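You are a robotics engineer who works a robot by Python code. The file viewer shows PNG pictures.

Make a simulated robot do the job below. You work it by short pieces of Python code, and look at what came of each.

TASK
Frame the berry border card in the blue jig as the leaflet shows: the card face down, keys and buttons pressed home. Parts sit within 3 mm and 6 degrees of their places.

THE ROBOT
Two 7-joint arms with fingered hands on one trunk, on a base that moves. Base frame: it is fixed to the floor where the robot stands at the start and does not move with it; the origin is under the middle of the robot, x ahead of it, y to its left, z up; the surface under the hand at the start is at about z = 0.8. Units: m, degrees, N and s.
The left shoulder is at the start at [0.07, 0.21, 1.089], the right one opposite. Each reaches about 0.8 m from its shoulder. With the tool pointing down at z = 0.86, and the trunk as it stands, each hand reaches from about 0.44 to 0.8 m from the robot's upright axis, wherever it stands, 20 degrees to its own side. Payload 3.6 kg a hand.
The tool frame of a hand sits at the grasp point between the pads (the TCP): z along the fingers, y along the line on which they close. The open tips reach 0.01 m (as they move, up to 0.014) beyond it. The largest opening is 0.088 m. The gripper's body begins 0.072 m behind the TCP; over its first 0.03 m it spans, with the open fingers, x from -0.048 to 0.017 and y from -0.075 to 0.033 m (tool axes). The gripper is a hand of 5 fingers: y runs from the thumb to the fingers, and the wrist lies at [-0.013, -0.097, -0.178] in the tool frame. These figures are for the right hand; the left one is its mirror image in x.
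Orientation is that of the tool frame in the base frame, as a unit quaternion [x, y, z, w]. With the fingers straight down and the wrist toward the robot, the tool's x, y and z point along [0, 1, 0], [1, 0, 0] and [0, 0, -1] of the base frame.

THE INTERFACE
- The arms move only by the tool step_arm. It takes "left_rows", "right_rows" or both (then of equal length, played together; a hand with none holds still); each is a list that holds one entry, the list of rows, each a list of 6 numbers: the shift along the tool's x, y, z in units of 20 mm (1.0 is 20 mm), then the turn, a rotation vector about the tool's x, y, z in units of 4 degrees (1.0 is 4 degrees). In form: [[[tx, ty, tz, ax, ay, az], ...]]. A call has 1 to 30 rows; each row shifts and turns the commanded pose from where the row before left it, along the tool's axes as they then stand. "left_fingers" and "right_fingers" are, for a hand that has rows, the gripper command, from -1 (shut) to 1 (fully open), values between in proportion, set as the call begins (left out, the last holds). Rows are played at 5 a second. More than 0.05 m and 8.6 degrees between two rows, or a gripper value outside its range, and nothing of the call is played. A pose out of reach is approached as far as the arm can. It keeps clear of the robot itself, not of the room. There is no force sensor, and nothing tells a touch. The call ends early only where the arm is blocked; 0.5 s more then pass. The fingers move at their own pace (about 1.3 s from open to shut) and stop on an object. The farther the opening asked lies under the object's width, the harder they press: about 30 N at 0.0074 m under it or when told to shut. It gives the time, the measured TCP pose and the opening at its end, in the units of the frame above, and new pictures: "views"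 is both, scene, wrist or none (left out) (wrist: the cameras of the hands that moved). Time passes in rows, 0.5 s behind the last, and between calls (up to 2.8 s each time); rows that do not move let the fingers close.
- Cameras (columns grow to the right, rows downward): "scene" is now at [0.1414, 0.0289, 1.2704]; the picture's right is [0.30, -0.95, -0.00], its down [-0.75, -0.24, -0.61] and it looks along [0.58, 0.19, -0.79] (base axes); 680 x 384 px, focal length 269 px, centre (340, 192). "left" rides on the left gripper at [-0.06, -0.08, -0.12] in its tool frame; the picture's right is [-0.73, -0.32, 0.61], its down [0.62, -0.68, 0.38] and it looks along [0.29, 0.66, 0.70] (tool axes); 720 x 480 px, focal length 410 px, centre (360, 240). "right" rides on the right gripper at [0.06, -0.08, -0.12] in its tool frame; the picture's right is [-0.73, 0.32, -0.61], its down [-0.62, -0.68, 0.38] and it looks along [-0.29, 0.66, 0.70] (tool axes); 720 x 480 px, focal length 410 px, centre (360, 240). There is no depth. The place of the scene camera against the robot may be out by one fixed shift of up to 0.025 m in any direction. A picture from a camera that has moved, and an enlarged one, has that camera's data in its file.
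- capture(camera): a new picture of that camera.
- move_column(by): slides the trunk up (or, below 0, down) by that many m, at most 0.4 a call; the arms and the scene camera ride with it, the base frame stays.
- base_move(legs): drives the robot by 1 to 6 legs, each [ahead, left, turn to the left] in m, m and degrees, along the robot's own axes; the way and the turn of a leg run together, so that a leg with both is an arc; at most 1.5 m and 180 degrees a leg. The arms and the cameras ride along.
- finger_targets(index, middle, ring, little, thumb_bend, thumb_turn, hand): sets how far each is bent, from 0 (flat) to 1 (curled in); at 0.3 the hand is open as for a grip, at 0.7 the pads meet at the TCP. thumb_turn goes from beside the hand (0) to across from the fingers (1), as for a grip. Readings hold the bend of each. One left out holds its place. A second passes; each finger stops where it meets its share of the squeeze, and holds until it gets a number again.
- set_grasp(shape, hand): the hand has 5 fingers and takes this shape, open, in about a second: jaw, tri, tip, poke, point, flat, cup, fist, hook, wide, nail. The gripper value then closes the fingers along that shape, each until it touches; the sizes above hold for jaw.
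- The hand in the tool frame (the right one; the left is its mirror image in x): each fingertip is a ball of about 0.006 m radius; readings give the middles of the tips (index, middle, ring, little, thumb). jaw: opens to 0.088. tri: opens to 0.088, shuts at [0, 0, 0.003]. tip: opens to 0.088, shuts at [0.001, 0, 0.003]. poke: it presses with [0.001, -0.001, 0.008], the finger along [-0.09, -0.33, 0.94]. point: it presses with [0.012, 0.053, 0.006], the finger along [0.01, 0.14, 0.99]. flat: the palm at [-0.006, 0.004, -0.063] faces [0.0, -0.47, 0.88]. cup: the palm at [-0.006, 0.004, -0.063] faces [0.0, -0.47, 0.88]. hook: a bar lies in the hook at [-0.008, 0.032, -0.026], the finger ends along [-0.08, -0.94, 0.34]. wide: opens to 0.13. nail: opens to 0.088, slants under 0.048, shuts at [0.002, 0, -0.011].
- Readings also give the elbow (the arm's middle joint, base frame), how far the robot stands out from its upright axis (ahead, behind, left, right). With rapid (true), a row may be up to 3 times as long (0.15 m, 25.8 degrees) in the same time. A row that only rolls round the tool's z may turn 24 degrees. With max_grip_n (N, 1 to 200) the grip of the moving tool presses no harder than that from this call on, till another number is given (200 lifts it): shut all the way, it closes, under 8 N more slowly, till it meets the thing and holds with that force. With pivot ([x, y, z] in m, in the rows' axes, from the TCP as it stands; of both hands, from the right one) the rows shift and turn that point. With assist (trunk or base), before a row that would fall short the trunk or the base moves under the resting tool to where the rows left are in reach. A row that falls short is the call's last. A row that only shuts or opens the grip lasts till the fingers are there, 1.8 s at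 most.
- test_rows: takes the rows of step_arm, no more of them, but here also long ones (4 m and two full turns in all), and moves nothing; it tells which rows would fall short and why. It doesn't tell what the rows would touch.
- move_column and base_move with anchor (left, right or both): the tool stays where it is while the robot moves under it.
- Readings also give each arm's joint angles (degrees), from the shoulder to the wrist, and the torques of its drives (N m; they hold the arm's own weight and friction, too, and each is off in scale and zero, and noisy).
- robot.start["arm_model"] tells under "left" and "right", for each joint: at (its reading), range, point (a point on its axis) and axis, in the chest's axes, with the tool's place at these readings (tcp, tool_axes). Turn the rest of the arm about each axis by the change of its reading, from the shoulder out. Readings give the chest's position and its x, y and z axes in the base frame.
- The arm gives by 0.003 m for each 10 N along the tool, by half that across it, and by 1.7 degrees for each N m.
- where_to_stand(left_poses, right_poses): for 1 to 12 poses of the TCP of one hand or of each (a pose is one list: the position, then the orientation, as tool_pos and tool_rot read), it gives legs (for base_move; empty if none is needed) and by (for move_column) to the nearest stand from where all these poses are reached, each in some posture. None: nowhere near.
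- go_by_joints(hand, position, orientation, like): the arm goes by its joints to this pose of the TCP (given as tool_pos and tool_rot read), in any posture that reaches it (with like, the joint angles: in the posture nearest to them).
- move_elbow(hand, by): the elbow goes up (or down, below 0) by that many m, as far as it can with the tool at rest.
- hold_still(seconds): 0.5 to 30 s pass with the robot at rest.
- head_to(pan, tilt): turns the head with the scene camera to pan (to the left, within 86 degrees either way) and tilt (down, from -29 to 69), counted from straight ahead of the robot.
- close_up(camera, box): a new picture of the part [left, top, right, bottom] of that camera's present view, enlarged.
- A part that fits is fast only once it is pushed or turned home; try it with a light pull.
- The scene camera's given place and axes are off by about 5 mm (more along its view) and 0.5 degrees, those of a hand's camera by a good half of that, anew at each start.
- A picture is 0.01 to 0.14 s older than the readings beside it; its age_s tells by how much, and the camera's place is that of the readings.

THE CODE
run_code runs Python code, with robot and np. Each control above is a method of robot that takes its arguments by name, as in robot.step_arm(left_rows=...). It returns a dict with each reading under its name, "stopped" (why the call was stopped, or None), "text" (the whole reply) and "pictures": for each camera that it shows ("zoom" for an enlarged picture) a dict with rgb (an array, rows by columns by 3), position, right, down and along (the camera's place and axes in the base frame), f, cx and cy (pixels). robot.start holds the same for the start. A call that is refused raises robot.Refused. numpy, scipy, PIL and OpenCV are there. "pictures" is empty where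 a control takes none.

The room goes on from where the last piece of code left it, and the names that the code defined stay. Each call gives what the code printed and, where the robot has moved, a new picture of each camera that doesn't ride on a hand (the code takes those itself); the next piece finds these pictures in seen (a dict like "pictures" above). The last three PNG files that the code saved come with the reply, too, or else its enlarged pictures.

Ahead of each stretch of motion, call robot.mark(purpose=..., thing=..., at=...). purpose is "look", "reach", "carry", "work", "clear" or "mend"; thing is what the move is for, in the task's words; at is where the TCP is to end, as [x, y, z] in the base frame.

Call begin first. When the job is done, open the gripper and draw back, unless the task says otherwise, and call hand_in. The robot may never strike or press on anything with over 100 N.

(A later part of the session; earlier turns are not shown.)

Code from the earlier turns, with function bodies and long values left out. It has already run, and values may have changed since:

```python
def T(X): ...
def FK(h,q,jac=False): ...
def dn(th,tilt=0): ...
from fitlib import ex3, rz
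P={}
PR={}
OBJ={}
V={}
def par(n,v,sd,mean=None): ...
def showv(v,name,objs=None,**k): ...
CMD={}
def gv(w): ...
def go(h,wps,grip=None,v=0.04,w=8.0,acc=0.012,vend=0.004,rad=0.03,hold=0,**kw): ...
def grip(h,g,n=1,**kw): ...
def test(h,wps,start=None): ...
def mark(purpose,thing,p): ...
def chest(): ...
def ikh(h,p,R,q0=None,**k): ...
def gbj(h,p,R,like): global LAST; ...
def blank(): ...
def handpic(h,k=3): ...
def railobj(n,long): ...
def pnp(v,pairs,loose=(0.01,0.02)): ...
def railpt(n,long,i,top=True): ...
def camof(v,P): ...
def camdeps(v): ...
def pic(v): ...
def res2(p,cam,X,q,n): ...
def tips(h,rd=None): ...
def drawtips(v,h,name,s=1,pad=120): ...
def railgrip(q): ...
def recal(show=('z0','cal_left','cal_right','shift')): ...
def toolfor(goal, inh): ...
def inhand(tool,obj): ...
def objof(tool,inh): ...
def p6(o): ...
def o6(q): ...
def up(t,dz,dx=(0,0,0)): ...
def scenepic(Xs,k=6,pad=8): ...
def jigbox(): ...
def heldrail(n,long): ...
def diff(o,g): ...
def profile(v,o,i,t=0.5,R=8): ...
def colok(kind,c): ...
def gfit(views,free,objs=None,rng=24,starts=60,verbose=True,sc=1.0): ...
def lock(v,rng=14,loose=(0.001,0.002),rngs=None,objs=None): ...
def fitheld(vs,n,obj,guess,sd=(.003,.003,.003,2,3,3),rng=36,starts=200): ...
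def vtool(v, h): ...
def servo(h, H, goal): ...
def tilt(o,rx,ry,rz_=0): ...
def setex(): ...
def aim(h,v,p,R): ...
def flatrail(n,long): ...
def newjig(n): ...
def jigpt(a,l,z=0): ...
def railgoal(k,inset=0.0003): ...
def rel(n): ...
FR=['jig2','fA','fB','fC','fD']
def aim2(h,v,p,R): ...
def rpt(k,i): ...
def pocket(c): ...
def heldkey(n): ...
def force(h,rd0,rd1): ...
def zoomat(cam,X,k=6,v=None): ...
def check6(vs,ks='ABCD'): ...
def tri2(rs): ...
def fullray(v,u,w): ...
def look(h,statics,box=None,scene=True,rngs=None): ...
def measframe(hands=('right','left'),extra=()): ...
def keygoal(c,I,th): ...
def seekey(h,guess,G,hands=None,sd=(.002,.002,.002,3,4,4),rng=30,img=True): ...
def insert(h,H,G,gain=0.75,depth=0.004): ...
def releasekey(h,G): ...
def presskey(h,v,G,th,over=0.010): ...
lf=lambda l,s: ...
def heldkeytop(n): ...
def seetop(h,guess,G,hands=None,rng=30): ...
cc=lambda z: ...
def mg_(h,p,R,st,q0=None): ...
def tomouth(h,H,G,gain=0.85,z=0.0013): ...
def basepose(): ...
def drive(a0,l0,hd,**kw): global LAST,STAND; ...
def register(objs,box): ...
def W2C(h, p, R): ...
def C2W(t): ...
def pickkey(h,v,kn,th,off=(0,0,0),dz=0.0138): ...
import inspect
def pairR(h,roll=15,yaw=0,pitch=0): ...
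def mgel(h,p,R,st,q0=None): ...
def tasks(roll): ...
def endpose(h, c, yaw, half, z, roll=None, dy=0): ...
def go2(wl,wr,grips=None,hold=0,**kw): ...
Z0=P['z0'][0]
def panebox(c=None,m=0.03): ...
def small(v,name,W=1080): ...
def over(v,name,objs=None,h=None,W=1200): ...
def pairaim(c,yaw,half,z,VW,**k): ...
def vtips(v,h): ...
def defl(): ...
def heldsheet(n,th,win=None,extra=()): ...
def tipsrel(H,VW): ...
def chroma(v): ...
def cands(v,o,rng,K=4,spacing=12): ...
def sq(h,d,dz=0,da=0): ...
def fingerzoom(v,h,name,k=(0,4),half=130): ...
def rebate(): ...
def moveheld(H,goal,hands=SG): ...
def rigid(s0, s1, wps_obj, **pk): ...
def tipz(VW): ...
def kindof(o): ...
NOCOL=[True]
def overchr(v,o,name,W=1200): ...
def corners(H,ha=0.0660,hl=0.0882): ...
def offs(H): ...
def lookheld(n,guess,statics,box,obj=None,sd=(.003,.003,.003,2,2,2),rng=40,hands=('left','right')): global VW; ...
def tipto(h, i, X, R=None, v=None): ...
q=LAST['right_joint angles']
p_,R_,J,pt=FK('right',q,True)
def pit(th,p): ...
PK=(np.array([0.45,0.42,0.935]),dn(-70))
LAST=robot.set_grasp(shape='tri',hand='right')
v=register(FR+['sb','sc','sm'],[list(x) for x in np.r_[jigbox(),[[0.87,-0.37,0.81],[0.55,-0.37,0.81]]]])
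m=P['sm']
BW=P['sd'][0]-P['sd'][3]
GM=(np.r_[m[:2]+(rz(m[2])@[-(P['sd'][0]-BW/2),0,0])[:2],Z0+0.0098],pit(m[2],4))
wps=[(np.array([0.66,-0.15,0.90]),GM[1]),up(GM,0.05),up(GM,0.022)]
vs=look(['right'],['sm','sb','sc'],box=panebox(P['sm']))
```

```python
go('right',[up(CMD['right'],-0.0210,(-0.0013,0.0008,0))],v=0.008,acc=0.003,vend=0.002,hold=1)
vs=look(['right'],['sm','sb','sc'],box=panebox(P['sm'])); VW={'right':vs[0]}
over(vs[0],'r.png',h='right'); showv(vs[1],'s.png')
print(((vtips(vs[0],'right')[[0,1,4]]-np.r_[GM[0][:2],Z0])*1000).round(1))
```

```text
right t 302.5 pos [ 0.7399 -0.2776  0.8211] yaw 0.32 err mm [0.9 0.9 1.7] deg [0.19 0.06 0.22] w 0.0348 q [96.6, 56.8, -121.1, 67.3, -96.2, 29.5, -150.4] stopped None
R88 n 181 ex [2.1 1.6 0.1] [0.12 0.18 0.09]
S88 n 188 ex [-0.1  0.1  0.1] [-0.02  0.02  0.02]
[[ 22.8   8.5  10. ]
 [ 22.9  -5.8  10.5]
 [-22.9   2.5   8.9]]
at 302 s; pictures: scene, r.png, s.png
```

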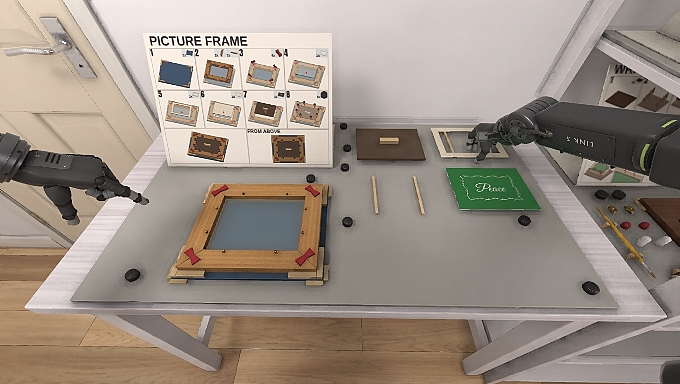

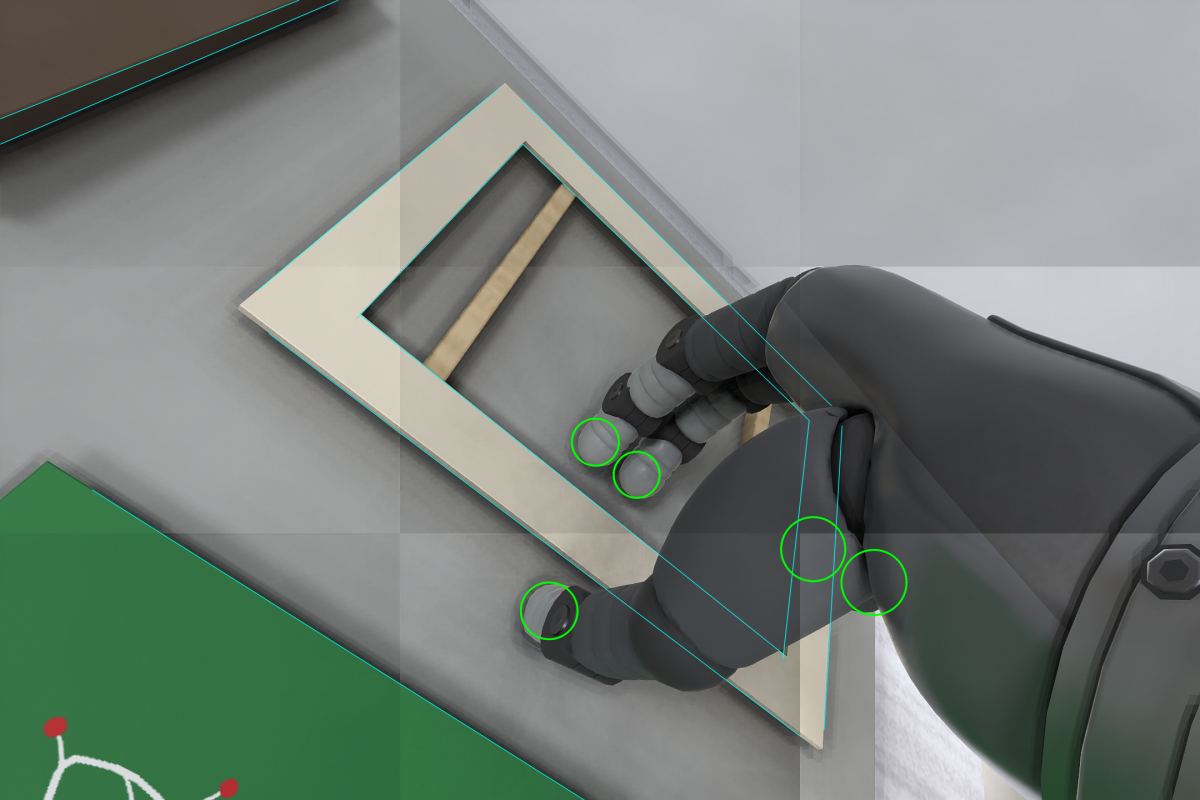

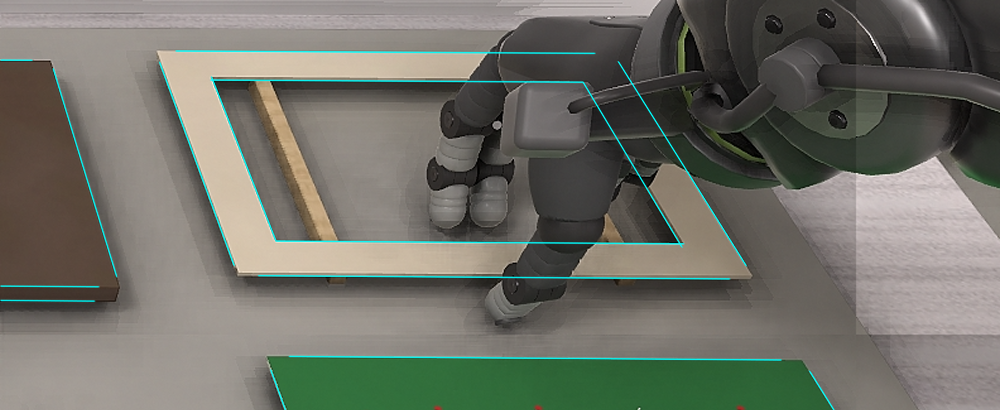

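```python
go('right',[up(CMD['right'],-0.0027,(0,-0.0012,0))],v=0.0015,acc=0.001,vend=0.001)
grip('right',-1,1,max_grip_n=8); print(LAST['right_fingertips'])
MATW=(P['sd'][3],P['sd'][4])
def matobj(n): return heldsheet(n,0.0015,MATW,extra=OBJ['sm'][2:])
def tipsrel(H,VW):
    for h in VW: print(h,((vtips(VW[h],h)[[0,1,4]]-H[0])@H[1]*1000).round(1).tolist())
vs,H=lookheld('mt1',(np.r_[m[:2],Z0+0.0068],rz(m[2])),['sb','sc'],panebox(P['sm']),obj=matobj('mt1'),hands=('right',),sd=(.002,.002,.002,1.5,1.5,2))
over(vs[0],'r.png',h='right'); showv(vs[1],'s.png')
```

```text
right t 303.5 pos [ 0.7399 -0.2779  0.8214] yaw 0.31 err mm [0.8 1.8 4.7] deg [0.37 0.2  0.22] w 0.0334 q [96.3, 56.7, -120.9, 66.7, -95.5, 29.5, -151.2] stopped None
right t 306.0 pos [ 0.7389 -0.2781  0.8217] yaw 0.32 err mm [-0.2  1.5  5. ] deg [0.3  0.29 0.22] w 0.0061 q [96.3, 56.7, -120.9, 66.8, -95.5, 29.7, -151.2] stopped None
[[0.0071, 0.0047, 0.0035], [-0.0076, 0.0048, 0.0034], [-0.0209, -0.0063, -0.0516], [-0.0304, -0.0066, -0.056], [0.0017, -0.0201, 0.0029]]
R89 n 49 ex [ 1.1  1.4 -0.5] [0.07 0.05 0.05]
S89 n 52 ex [-0.1  0.   0. ] [-0.02  0.01  0.02]
R89.mt1:115/128(0.7) S89.mt1:120/140(0.4)
mt1 [ 0.7901 -0.279   0.8155  0.9582  0.1421 -0.6159] sd [0.0001 0.     0.0001 0.0423 0.0535 0.0481] vs guess [-7.7   0.14  0.03  0.84  0.14 -0.62]
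R89.sb:34/34(0.5) R89.sc:15/15(0.0) R89.mt1:131/136(0.1) S89.sb:24/24(0.4) S89.sc:28/28(0.2) S89.mt1:124/139(0.4)
[ 0.7893 -0.2786  0.8156  0.9928  0.1426 -0.0913]
right [[-45.4, 9.0, 1.2], [-45.5, -5.7, 1.2], [-70.3, 3.9, 0.2]]
at 306 s; pictures: scene, r.png, s.png
```

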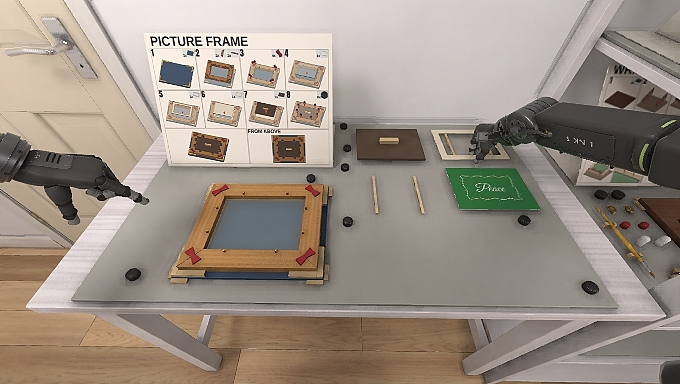

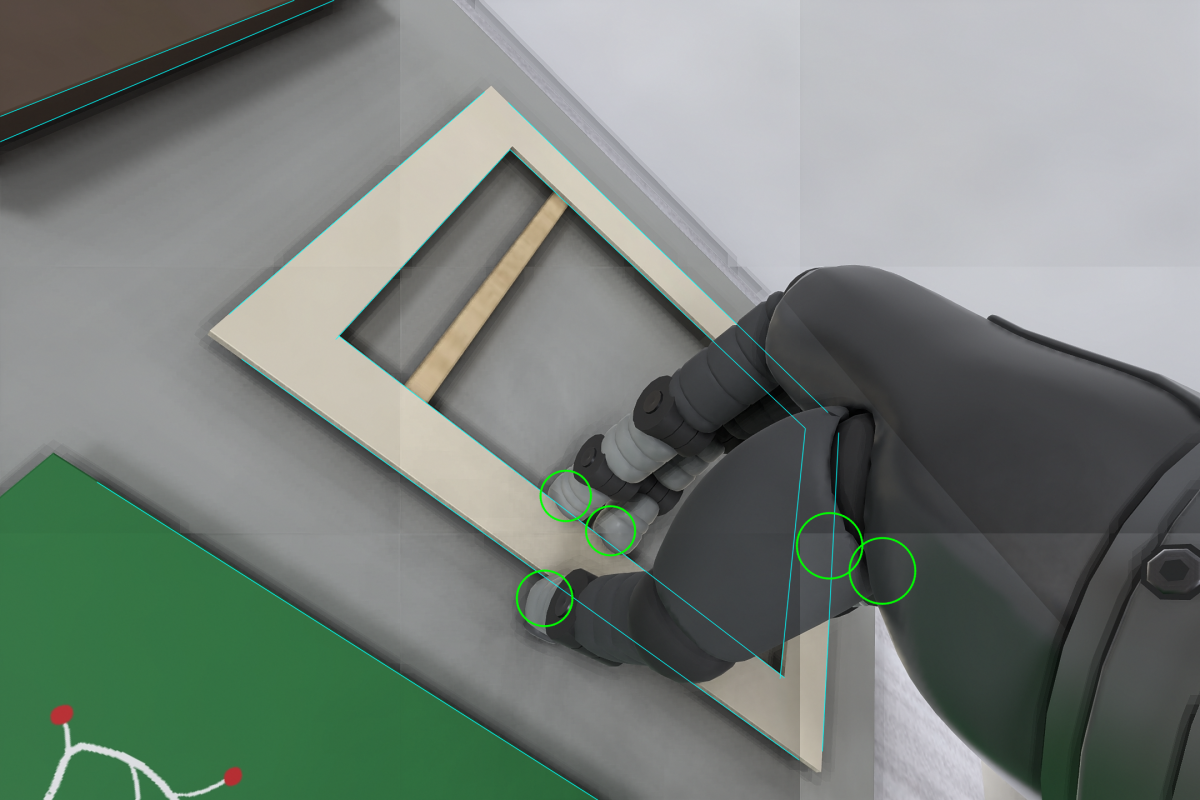

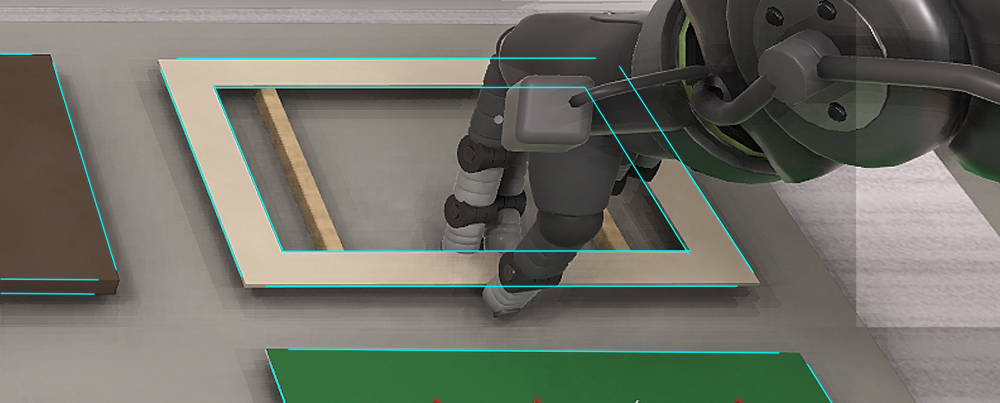

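```python
mark('carry','cream mat',[0.45,0.237,0.846])
IH=inhand('right',H) if False else None
go('right',[up(CMD['right'],0.022)],v=0.004,acc=0.0015,vend=0.002,hold=1); print(LAST['right_fingertips'])
vs,H=lookheld('mt2',up(H,0.015,(0.004,0,0)),['sb','sc'],panebox(P['sm']),obj=matobj('mt2'),hands=('right',),sd=(.004,.003,.004,2,3,5),rng=60)
over(vs[0],'r.png',h='right'); showv(vs[1],'s.png')
```

```text
right t 307.7 pos [ 0.7398 -0.2803  0.839 ] yaw 0.32 err mm [ 0.8 -0.7  0.3] deg [ 0.26 -0.03  0.22] w 0.0069 q [98.6, 57.9, -120.3, 68.4, -95.9, 32.0, -151.5] stopped None
[[0.0069, 0.0058, 0.0036], [-0.0061, 0.0043, 0.0029], [-0.0217, -0.0049, -0.055], [-0.0318, -0.0049, -0.0586], [-0.0003, -0.0202, 0.0034]]
R90 n 59 ex [ 1.7  0.6 -0.1] [ 0.04  0.03 -0.02]
S90 n 52 ex [-0.1  0.1  0. ] [-0.01  0.01  0.02]
R90.mt2:81/108(0.4) S90.mt2:60/113(1.1)
mt2 [ 0.7891 -0.2796  0.8354  1.9134  7.9855  2.847 ] sd [0.0001 0.     0.0001 0.0456 0.0519 0.0492] vs guess [-4.25 -0.99  4.75  0.92  7.84  2.94]
R90.sb:44/44(0.5) R90.sc:15/15(0.5) R90.mt2:87/108(0.5) S90.sb:25/25(0.2) S90.sc:28/28(0.3) S90.mt2:61/112(1.1)
[ 0.7894 -0.2796  0.8352  1.948   8.1557  3.5982]
right [[-43.2, 6.6, -3.2], [-45.3, -6.2, -1.0], [-69.3, -0.1, -5.6]]
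at 308 s; pictures: scene, r.png, s.png
```

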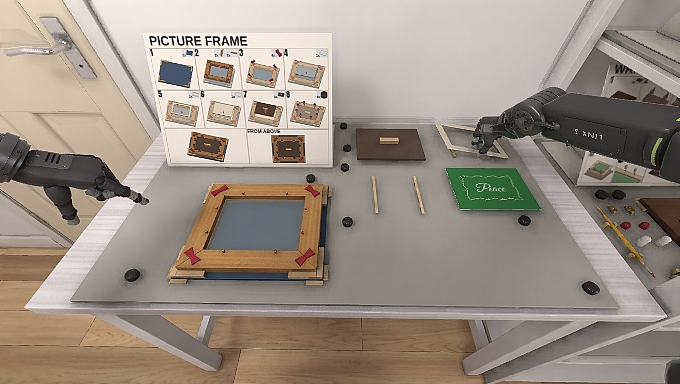

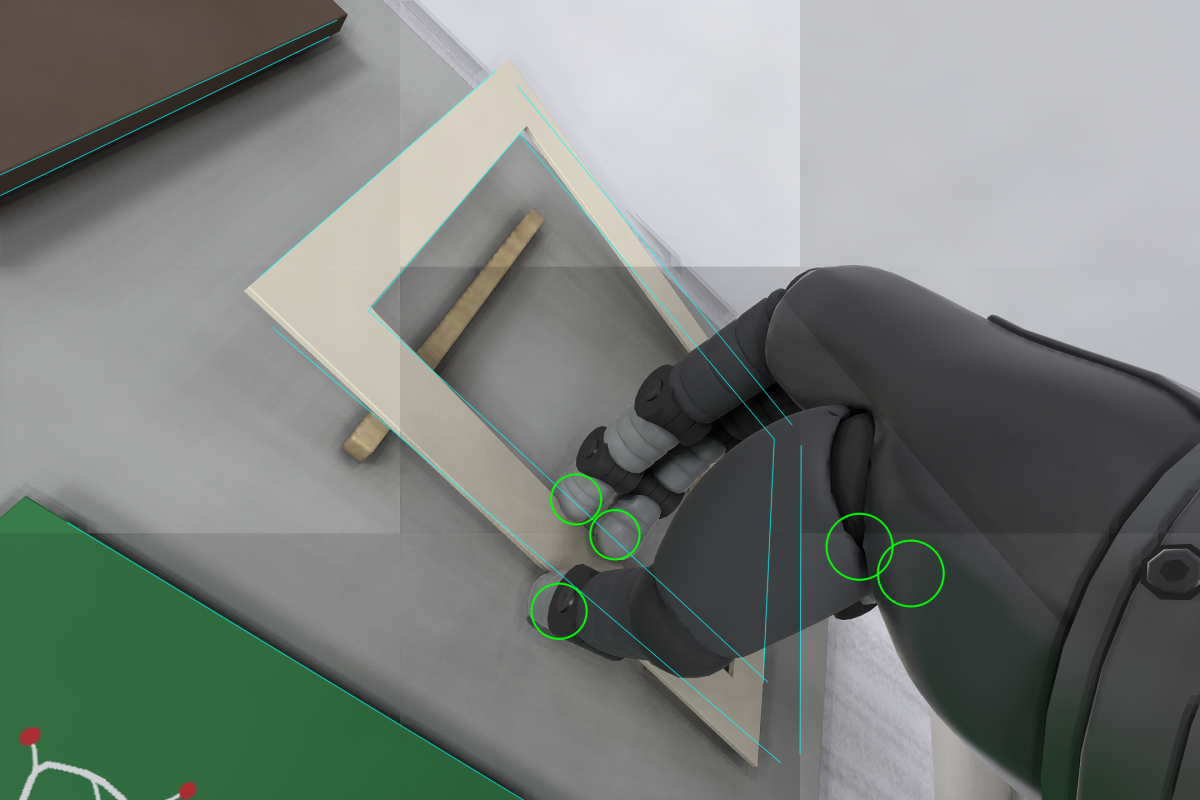

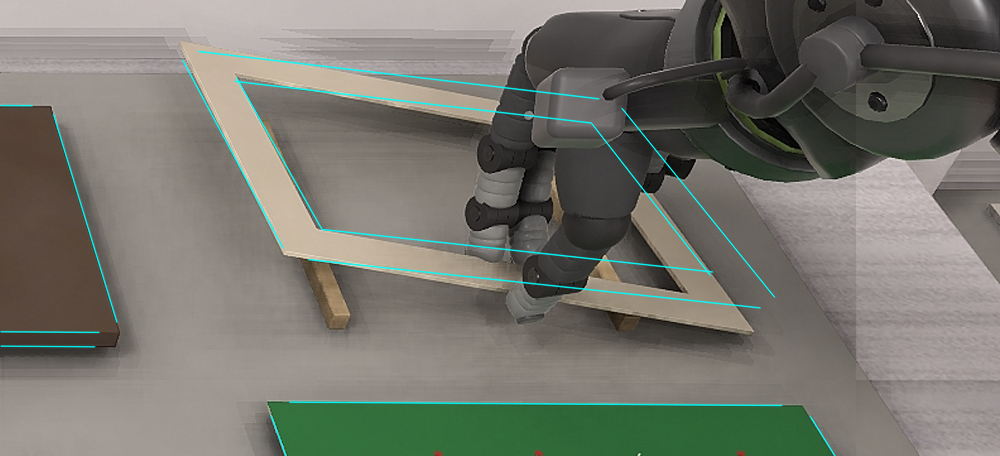

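```python
def refit(vs,n,guesses,sd=(.004,.004,.004,2,3,3),rng=50):
    best=None
    for g in guesses:
        par(n,g,sd); gfit(vs,[n],[n],rng,200,verbose=False); par(n,P[n],sd); gfit(vs,[n],[n],24,60,verbose=False)
        sc=sum(len(V[v]['E'].get(n,[[]])[0]) for v in vs)
        print(sc,P[n].round(4))
        if best is None or sc>best[0]: best=(sc,P[n].copy())
    par(n,best[1],sd); gfit(vs,[n],[n],12,20); H=o6(P[n]); tipsrel(H,VW); print('corner z',((corners(H)[:,2]-Z0)*1000).round(1)); return H
H=refit(vs,'mt2',[[0.789,-0.28,0.832,2,r_,p_] for r_ in(11,14) for p_ in(0,4)])
over(vs[0],'r.png',h='right'); showv(vs[1],'s.png')
```

```text
261 [ 0.7919 -0.2785  0.8298  1.7559 12.0821  2.1866]
261 [ 0.7919 -0.2785  0.8298  1.7564 12.0832  2.1869]
261 [ 0.7919 -0.2785  0.8298  1.7565 12.0831  2.1869]
261 [ 0.7919 -0.2785  0.8298  1.7561 12.0829  2.1869]
R90.mt2:121/129(0.3) S90.mt2:126/136(0.5)
right [[-46.0, 6.5, 2.8], [-48.0, -6.0, 6.0], [-72.1, -0.3, 1.5]]
corner z [37.1  0.2  5.2 42.1]
at 308 s; pictures: r.png, s.png
```

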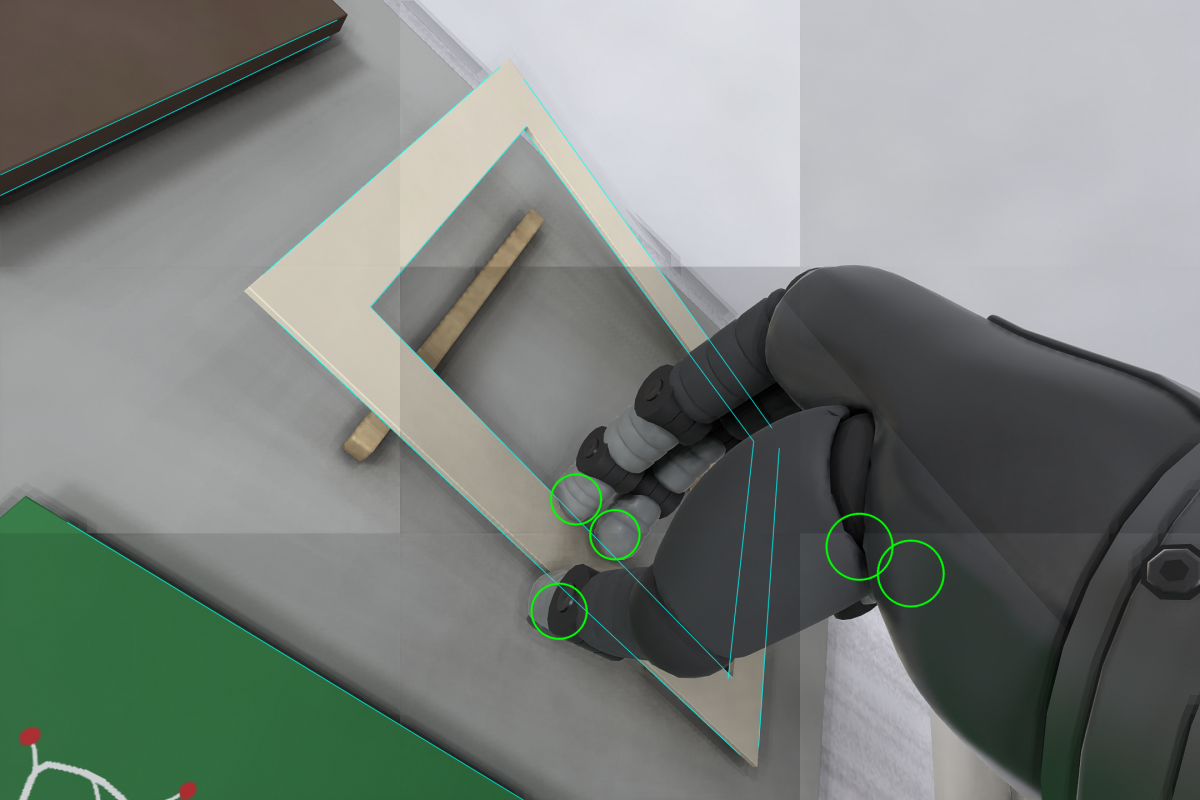

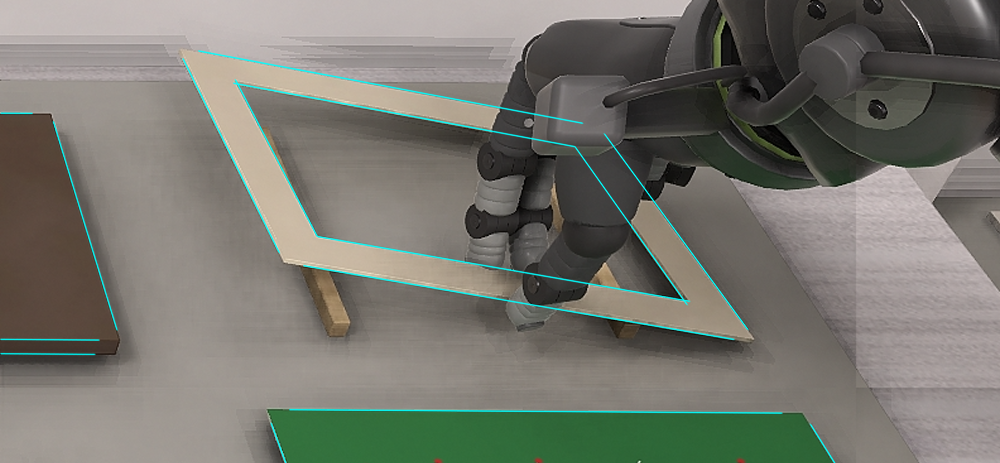

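```python
mark('mend','cream mat',up(CMD['right'],-0.014)[0])
go('right',[up(CMD['right'],-0.0135,(0.004,0,0))],v=0.004,acc=0.0015,vend=0.002)
grip('right',gv(0.036),4)
GW=(np.array([0.795,-0.279,Z0+0.030]),pit(0.5,0))
mark('reach','cream mat',up(GW,-0.02)[0])
go('right',[up(CMD['right'],0.018),GW],grip=None,v=0.02,acc=0.006,rad=0.012,hold=0)
grip('right',gv(0.062),2)
vs,H=lookheld('mt3',(np.r_[0.793,-0.279,Z0+0.0068],rz(1.0)),['sb','sc'],panebox(P['sm']),obj=matobj('mt3'),hands=('right',),sd=(.004,.003,.001,2,0.5,0.5),rng=60)
over(vs[0],'r.png',h='right'); showv(vs[1],'s.png')
```

```text
right t 309.1 pos [ 0.7422 -0.2798  0.828 ] yaw 0.16 err mm [-0.9 -0.2  2.8] deg [0.22 0.22 0.06] w 0.0 q [96.5, 56.6, -119.9, 66.2, -94.8, 30.6, -152.4] stopped None
right t 310.9 pos [ 0.7442 -0.2787  0.825 ] yaw 0.16 err mm [ 1.1  0.9 -0.2] deg [0.13 0.15 0.05] w 0.0365 q [96.4, 56.6, -120.0, 66.1, -94.9, 30.4, -152.3] stopped None
right t 312.6 pos [ 0.7842 -0.279   0.8389] yaw 0.49 err mm [-10.8   0.    0.3] deg [ 0.06 -0.98 -0.01] w 0.0359 q [89.4, 46.5, -107.7, 44.5, -82.0, 39.1, -172.2] stopped None
right t 313.6 pos [ 0.7843 -0.2792  0.8391] yaw 0.49 err mm [-10.7  -0.2   0.5] deg [-0.02 -0.9  -0.01] w 0.0628 q [89.4, 46.5, -107.8, 44.6, -82.0, 39.1, -172.1] stopped None
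R91 n 13 ex [-0.   0.4  0.2] [ 0.01  0.02 -0.04]
S91 n 56 ex [-0.1  0.1  0. ] [-0.02  0.02  0.02]
R91.mt3:59/68(0.4) S91.mt3:128/148(0.3)
mt3 [ 0.7822 -0.2825  0.8169 -3.9344  2.3215 -1.9083] sd [0.0001 0.0001 0.0001 0.0537 0.0638 0.0641] vs guess [-10.8   -3.52   1.49  -4.93   2.32  -1.91]
R91.sb:13/13(0.3) R91.mt3:80/100(0.6) S91.sb:25/25(0.9) S91.sc:30/30(0.2) S91.mt3:129/149(0.7)
[ 0.7844 -0.2837  0.8156 -3.8534  2.2264 -1.9986]
right [[37.1, 14.7, 17.6], [39.3, -0.1, 18.3], [-36.3, 2.0, 19.7]]
at 314 s; pictures: scene, r.png, s.png
```

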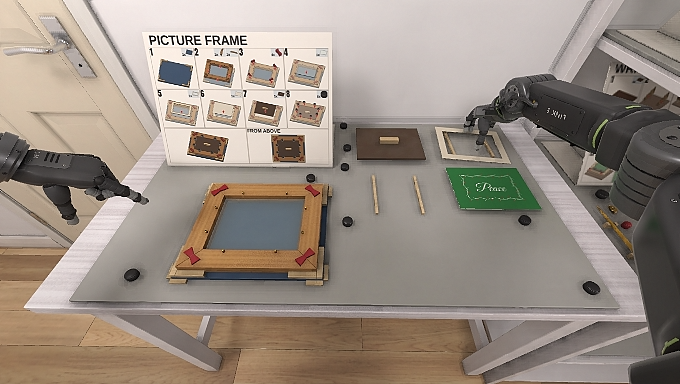

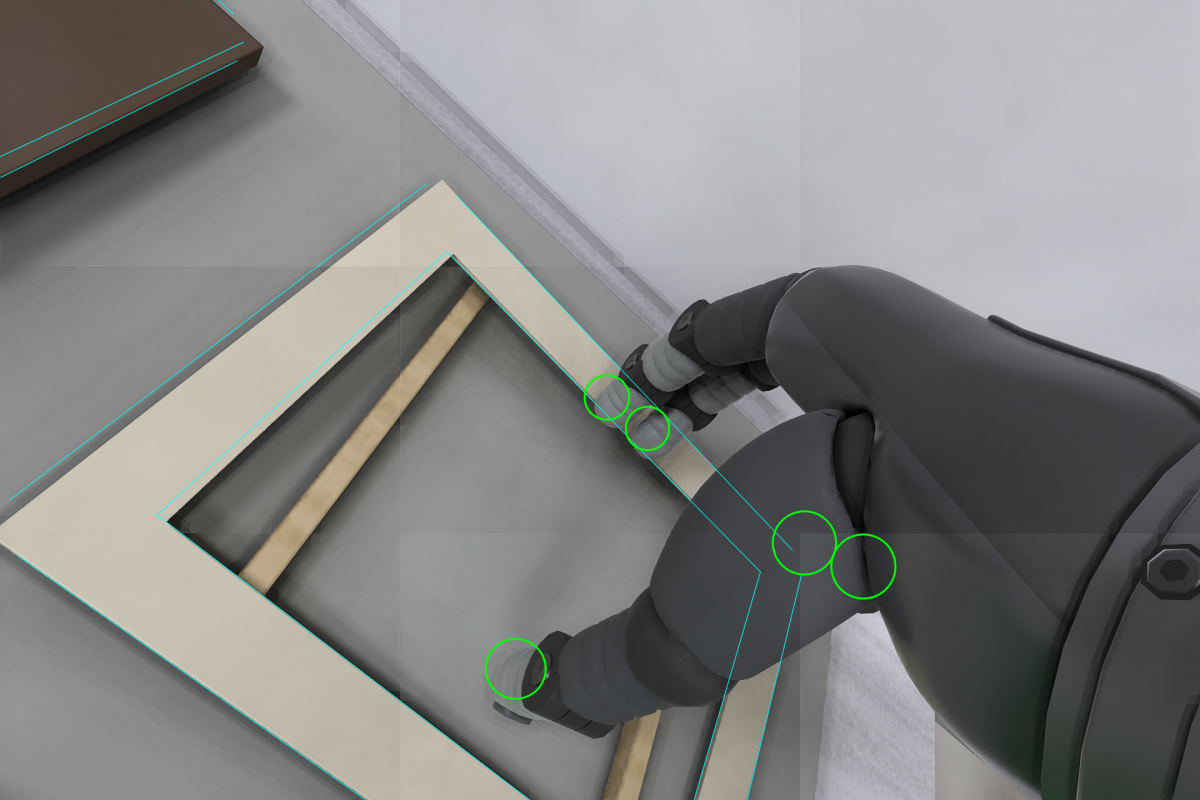

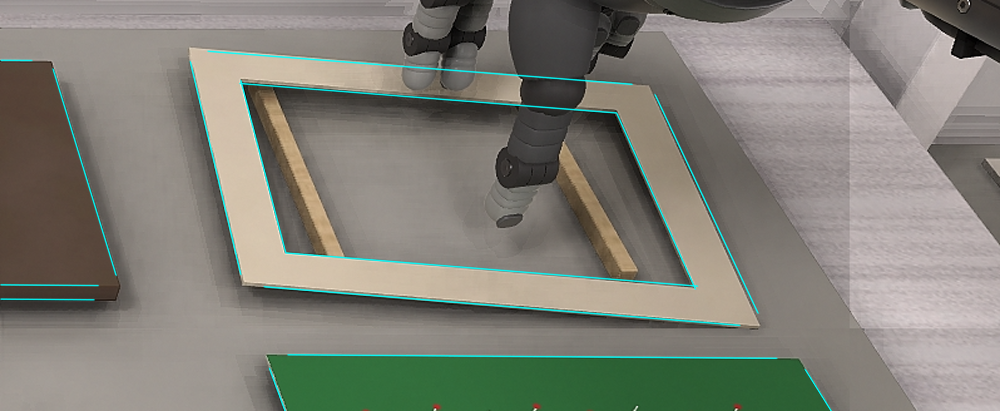

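```python
for v in vs: PR['ex_'+v]=(np.zeros(6),np.array([0.0002 if v[0]=='S' else 0.0015]*3+[0.0005 if v[0]=='S' else 0.002]*3))
P['ex_'+vs[0]][:]=[0.0017,0.001,0,0.001,0.002,0.001]
par('mt3',[0.7844,-0.2825,0.8156,-3.9,2.2,-2.0],(.003,.003,.001,1,1,1))
gfit(vs,['mt3','ex_'+vs[0]],None,40,400); gfit(vs,['mt3','ex_'+vs[0]],None,14,60)
H=o6(P['mt3']); print(P['mt3'].round(4),P['ex_'+vs[0]].round(4),((corners(H)[:,2]-Z0)*1000).round(1)); tipsrel(H,VW)
for a0 in (0.06,0.09,0.12):
  for l0 in (0.03,0.07):
   for dz in (0,0.06):
    row=[]
    for hd in (0,9,17):
        o=[mgel('right',p,R,(a0,l0,hd,dz)) for p,R in(([0.772,-0.284,0.815],pit(-4,-2.5)),([0.495,0.237,0.832],pit(0,-3)))]
        row.append('hd%d %3d %3d el %.2f'%(hd,o[0][0],o[1][0],o[0][2][1]))
    print(a0,l0,dz,' | '.join(row))
over(vs[0],'r.png',h='right')
```

```text
R91.sb:29/29(0.5) R91.mt3:122/128(0.2) S91.sb:25/25(0.9) S91.sc:30/30(0.1) S91.mt3:140/149(0.2)
R91.sb:29/29(0.5) R91.mt3:122/128(0.2) S91.sb:25/25(0.9) S91.sc:30/30(0.1) S91.mt3:139/149(0.2)
[ 0.7842 -0.2832  0.8159 -3.7127  2.7204 -2.4781] [ 0.0018  0.0031  0.0005  0.0023  0.0005 -0.0008] [14.3  5.9  0.2  8.6]
right [[36.8, 16.6, 18.4], [39.0, 1.8, 19.2], [-36.5, 4.2, 21.3]]
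0.06 0.03 0 hd0  15   1 el -0.33 | hd9  23   9 el -0.35 | hd17  26  11 el -0.36
0.06 0.03 0.06 hd0  10   0 el -0.30 | hd9  23   9 el -0.34 | hd17  28  10 el -0.35
0.06 0.07 0 hd0   5   7 el -0.29 | hd9  14  12 el -0.32 | hd17  17  12 el -0.33
0.06 0.07 0.06 hd0  -3   7 el -0.26 | hd9  12  11 el -0.30 | hd17  17  11 el -0.32
0.09 0.03 0 hd0  25   0 el -0.36 | hd9  30   7 el -0.38 | hd17  32  11 el -0.39
0.09 0.03 0.06 hd0  25   0 el -0.35 | hd9  32   7 el -0.37 | hd17  36   9 el -0.37
0.09 0.07 0 hd0  16   5 el -0.33 | hd9  22  12 el -0.35 | hd17  24  12 el -0.35
0.09 0.07 0.06 hd0  14   5 el -0.31 | hd9  22  10 el -0.34 | hd17  26  10 el -0.34
0.12 0.03 0 hd0  33  -2 el -0.39 | hd9  32   5 el -0.40 | hd17  32  10 el -0.40
0.12 0.03 0.06 hd0  34  -3 el -0.37 | hd9  39   4 el -0.39 | hd17  40   9 el -0.39
0.12 0.07 0 hd0  24   3 el -0.36 | hd9  28  10 el -0.37 | hd17  29  11 el -0.37
0.12 0.07 0.06 hd0  25   3 el -0.34 | hd9  30   9 el -0.36 | hd17  33   9 el -0.36
at 314 s; pictures: r.png
```

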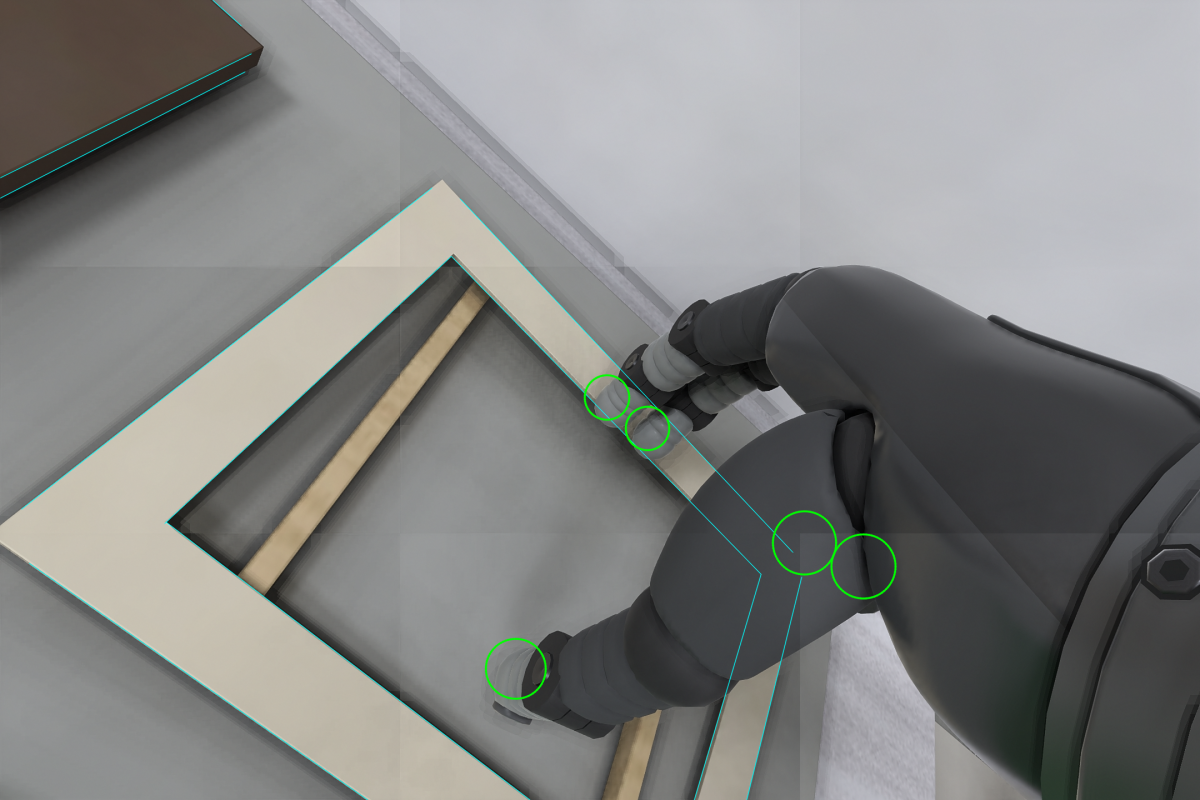

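```python
print(LAST['right_bend'],LAST['right_fingertips'])
drive(0.09,0.07,10.0,anchor='right')
LAST=robot.finger_targets(index=0.24,middle=0.25,ring=0.23,thumb_bend=0.52,hand='right')
print(LAST['right_bend'],LAST['right_fingertips'],LAST['right_width'])
v=register(FR+['sb','sc'],[list(x) for x in np.r_[jigbox(),[[0.87,-0.37,0.81],[0.55,-0.37,0.81]]]])
vs=look(['right'],['mt3','sb','sc'],box=panebox(P['mt3'])); VW={'right':vs[0]}
tipsrel(H,VW); over(vs[0],'r.png',h='right'); over(vs[1],'s.png',W=pic(vs[1])['rgb'].shape[1]*2)
```

```text
[0.42, 0.42, 0.95, 0.96, 0.41, 0.99] [[0.0073, 0.0366, 0.0033], [-0.0076, 0.0377, 0.0031], [-0.0212, -0.0061, -0.0463], [-0.0308, -0.0066, -0.0524], [0.0001, -0.0375, 0.003]]
drive None [0.0888 0.0701 9.9782] [0.685, 0.267, 0.562, 0.536]
left t 315.8 pos [0.4969 0.451  0.9345] yaw -63.12 err mm [0. 0. 0.] deg [0. 0. 0.] w 0.0825 q [100.0, 74.9, -97.3, 100.2, 121.8, -67.8, -53.2] stopped None
right t 315.8 pos [ 0.7831 -0.2799  0.8393] yaw 0.49 err mm [0. 0. 0.] deg [0. 0. 0.] w 0.0628 q [96.3, 61.3, -113.8, 70.5, -97.5, 38.3, -153.5] stopped None
[0.3, 0.26, 0.88, 0.96, 0.51, 0.99] [[0.0055, 0.0511, 0.0014], [-0.0091, 0.0564, 0.0031], [-0.0224, -0.0052, -0.036], [-0.0308, -0.0066, -0.0524], [0.0007, -0.0271, 0.0029]] 0.0629
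S92.jig2:160/182(0.4) S92.fA:83/96(0.4) S92.fB:112/118(0.3) S92.fC:123/144(0.5) S92.fD:75/87(0.4) S92.sb:117/117(0.4) S92.sc:94/94(0.4)
g [-1.3  -1.4  -0.07] [ 0.    0.   -0.04]
R93 n 158 ex [0.9 2.3 0.4] [-0.01  0.09  0.01]
S93 n 208 ex [-0.1  0.1  0. ] [-0.02  0.01 -0.02]
right [[49.0, 14.3, 20.2], [55.3, 0.0, 19.0], [-28.7, 3.7, 21.6]]
at 317 s; pictures: scene, r.png, s.png
```

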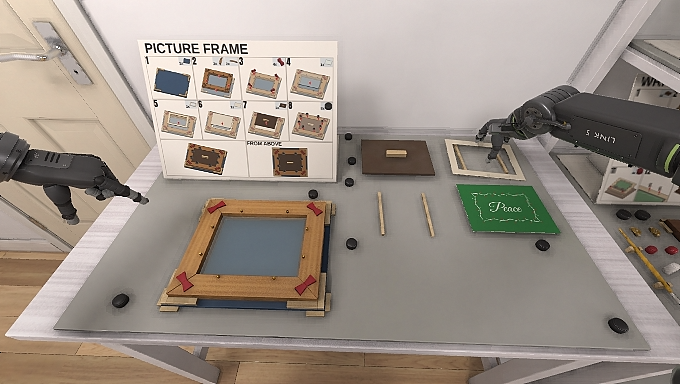

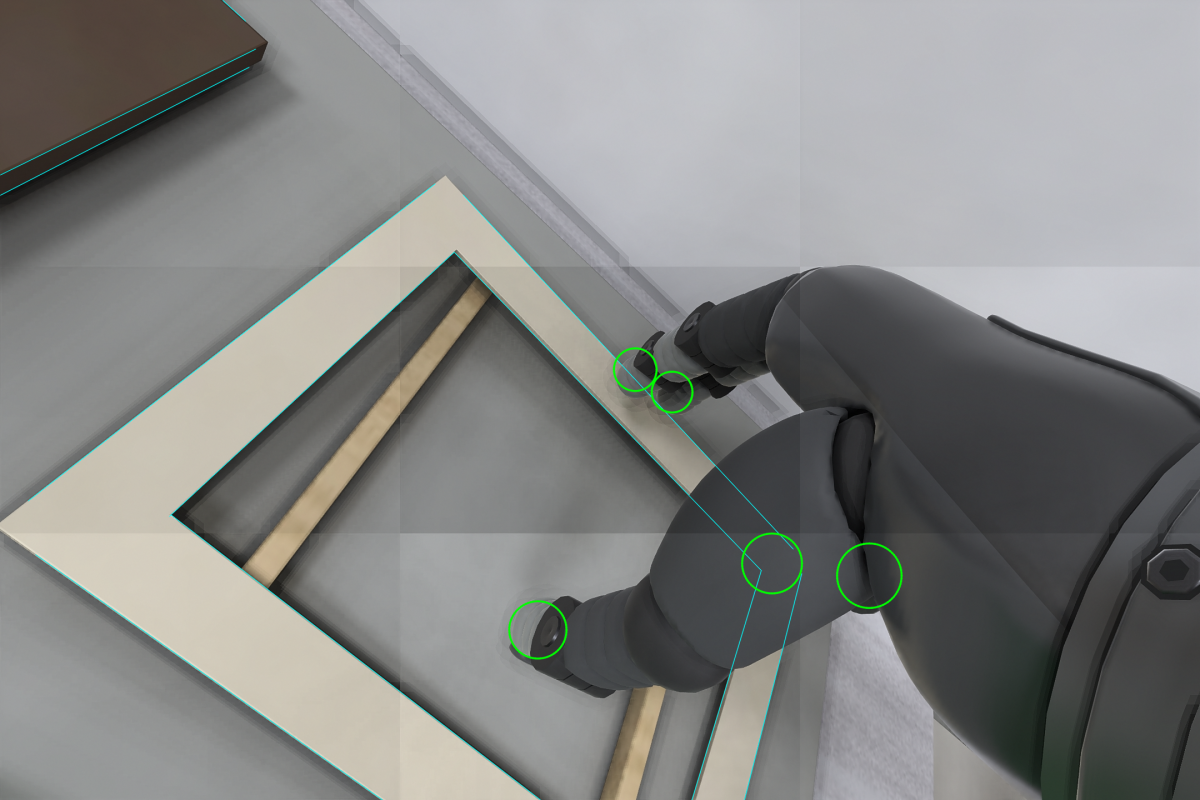

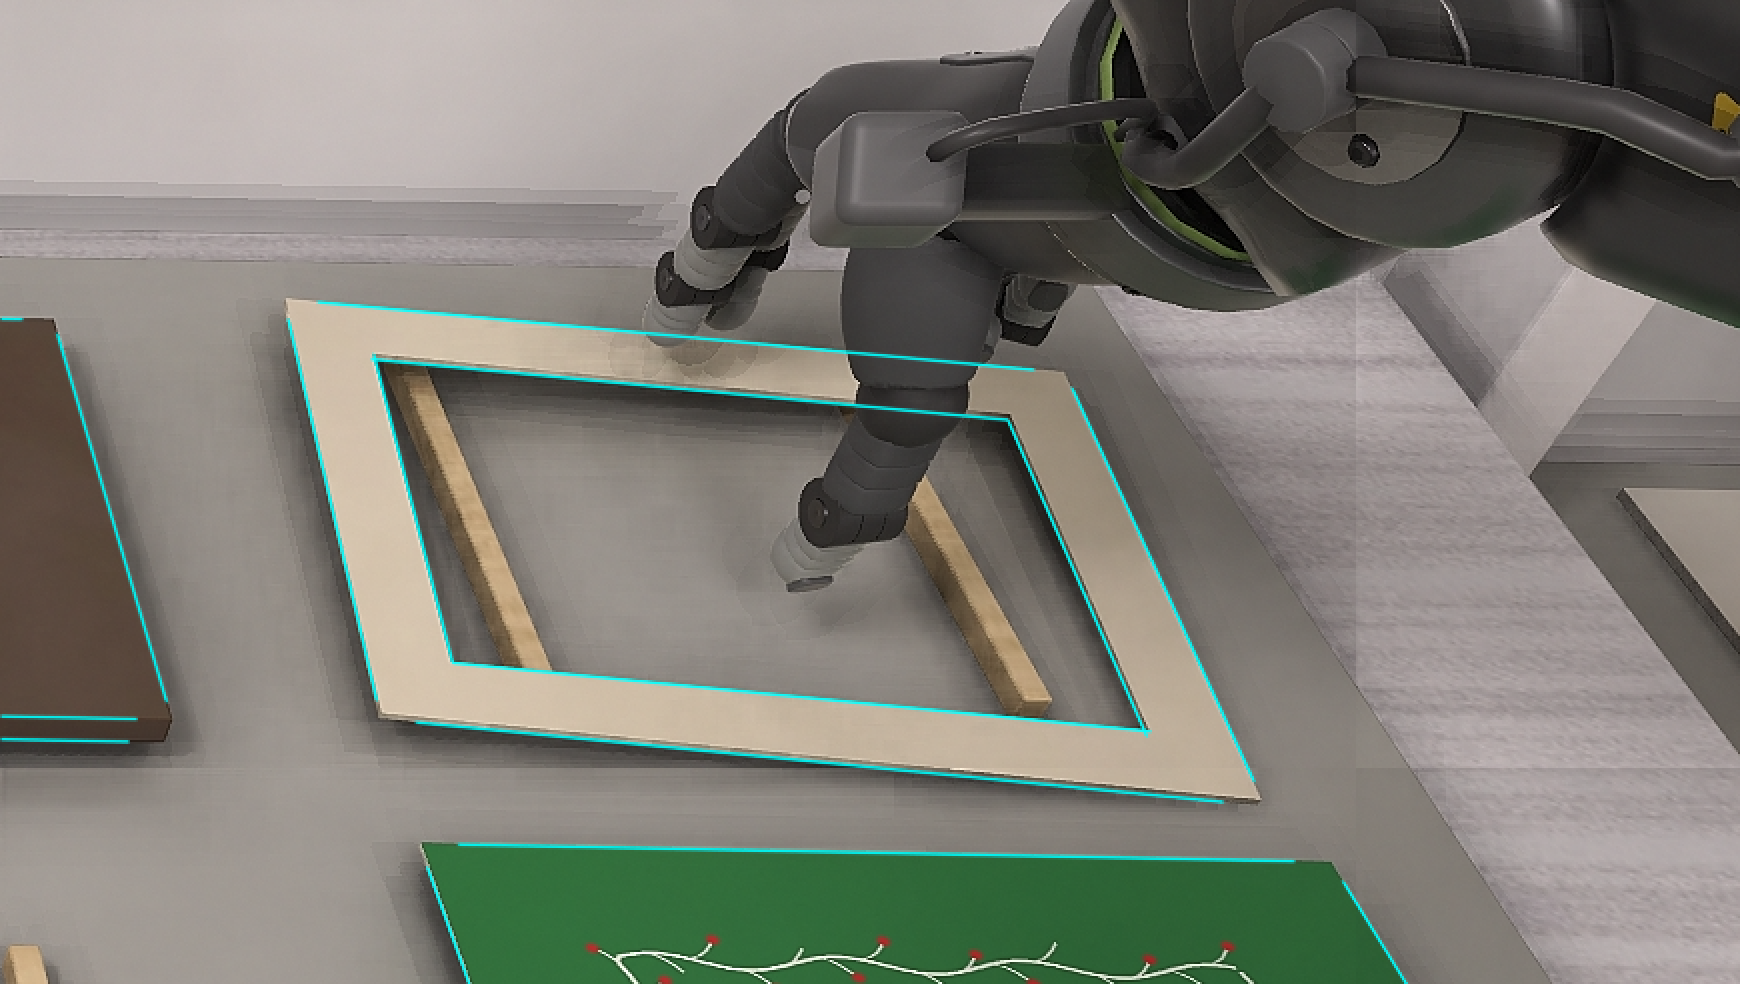

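```python
print(LAST['clock'])
Rm=rz(P['mt3'][3]); Rg=ex3(np.radians([1.0,0,0]))@pit(P['mt3'][3],0)
pg=np.r_[H[0][:2],0]+Rm@[-0.0155,0.0035,0]+[0,0,Z0+0.026]
go('right',[aim2('right',vs[0],pg,Rg)],v=0.003,acc=0.001,vend=0.001,hold=2)
print(LAST['right_bend'],LAST['right_fingertips'],LAST['right_width'])
def tipsrel(H,VW,k=(0,1,2,4)):
    for h in VW: print(h,((vtips(VW[h],h)[list(k)]-H[0])@H[1]*1000).round(1).tolist(),'z',((vtips(VW[h],h)[list(k),2]-Z0)*1000).round(1))
vs=look(['right'],['mt3','sb','sc'],box=panebox(P['mt3'])); VW={'right':vs[0]}
tipsrel(H,VW); over(vs[0],'r.png',h='right'); over(vs[1],'s.png',W=1400)
```

```text
317.1
right t 319.4 pos [ 0.7683 -0.2792  0.836 ] yaw -3.59 err mm [-1.8  0.4  1.7] deg [-0.13 -0.21  0.12] w 0.0687 q [97.1, 63.4, -114.8, 75.2, -102.9, 39.8, -144.1] stopped None
[0.25, 0.25, 0.73, 0.96, 0.6, 0.98] [[0.0065, 0.0562, 0.0003], [-0.0091, 0.0575, 0.0033], [-0.0217, 0.011, -0.0172], [-0.0308, -0.0066, -0.0524], [0.0005, -0.0284, 0.0035]] 0.0687
R94 n 171 ex [2.1 2.6 0.7] [-0.04  0.14  0.14]
S94 n 203 ex [-0.1  0.1  0. ] [-0.02  0.01 -0.02]
right [[41.1, 11.7, 18.1], [42.3, -4.0, 15.6], [-3.2, -16.1, 38.5], [-43.5, 5.3, 18.8]] z [27.6 24.4 44.7 24.3]
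at 319 s; pictures: scene, r.png, s.png
```

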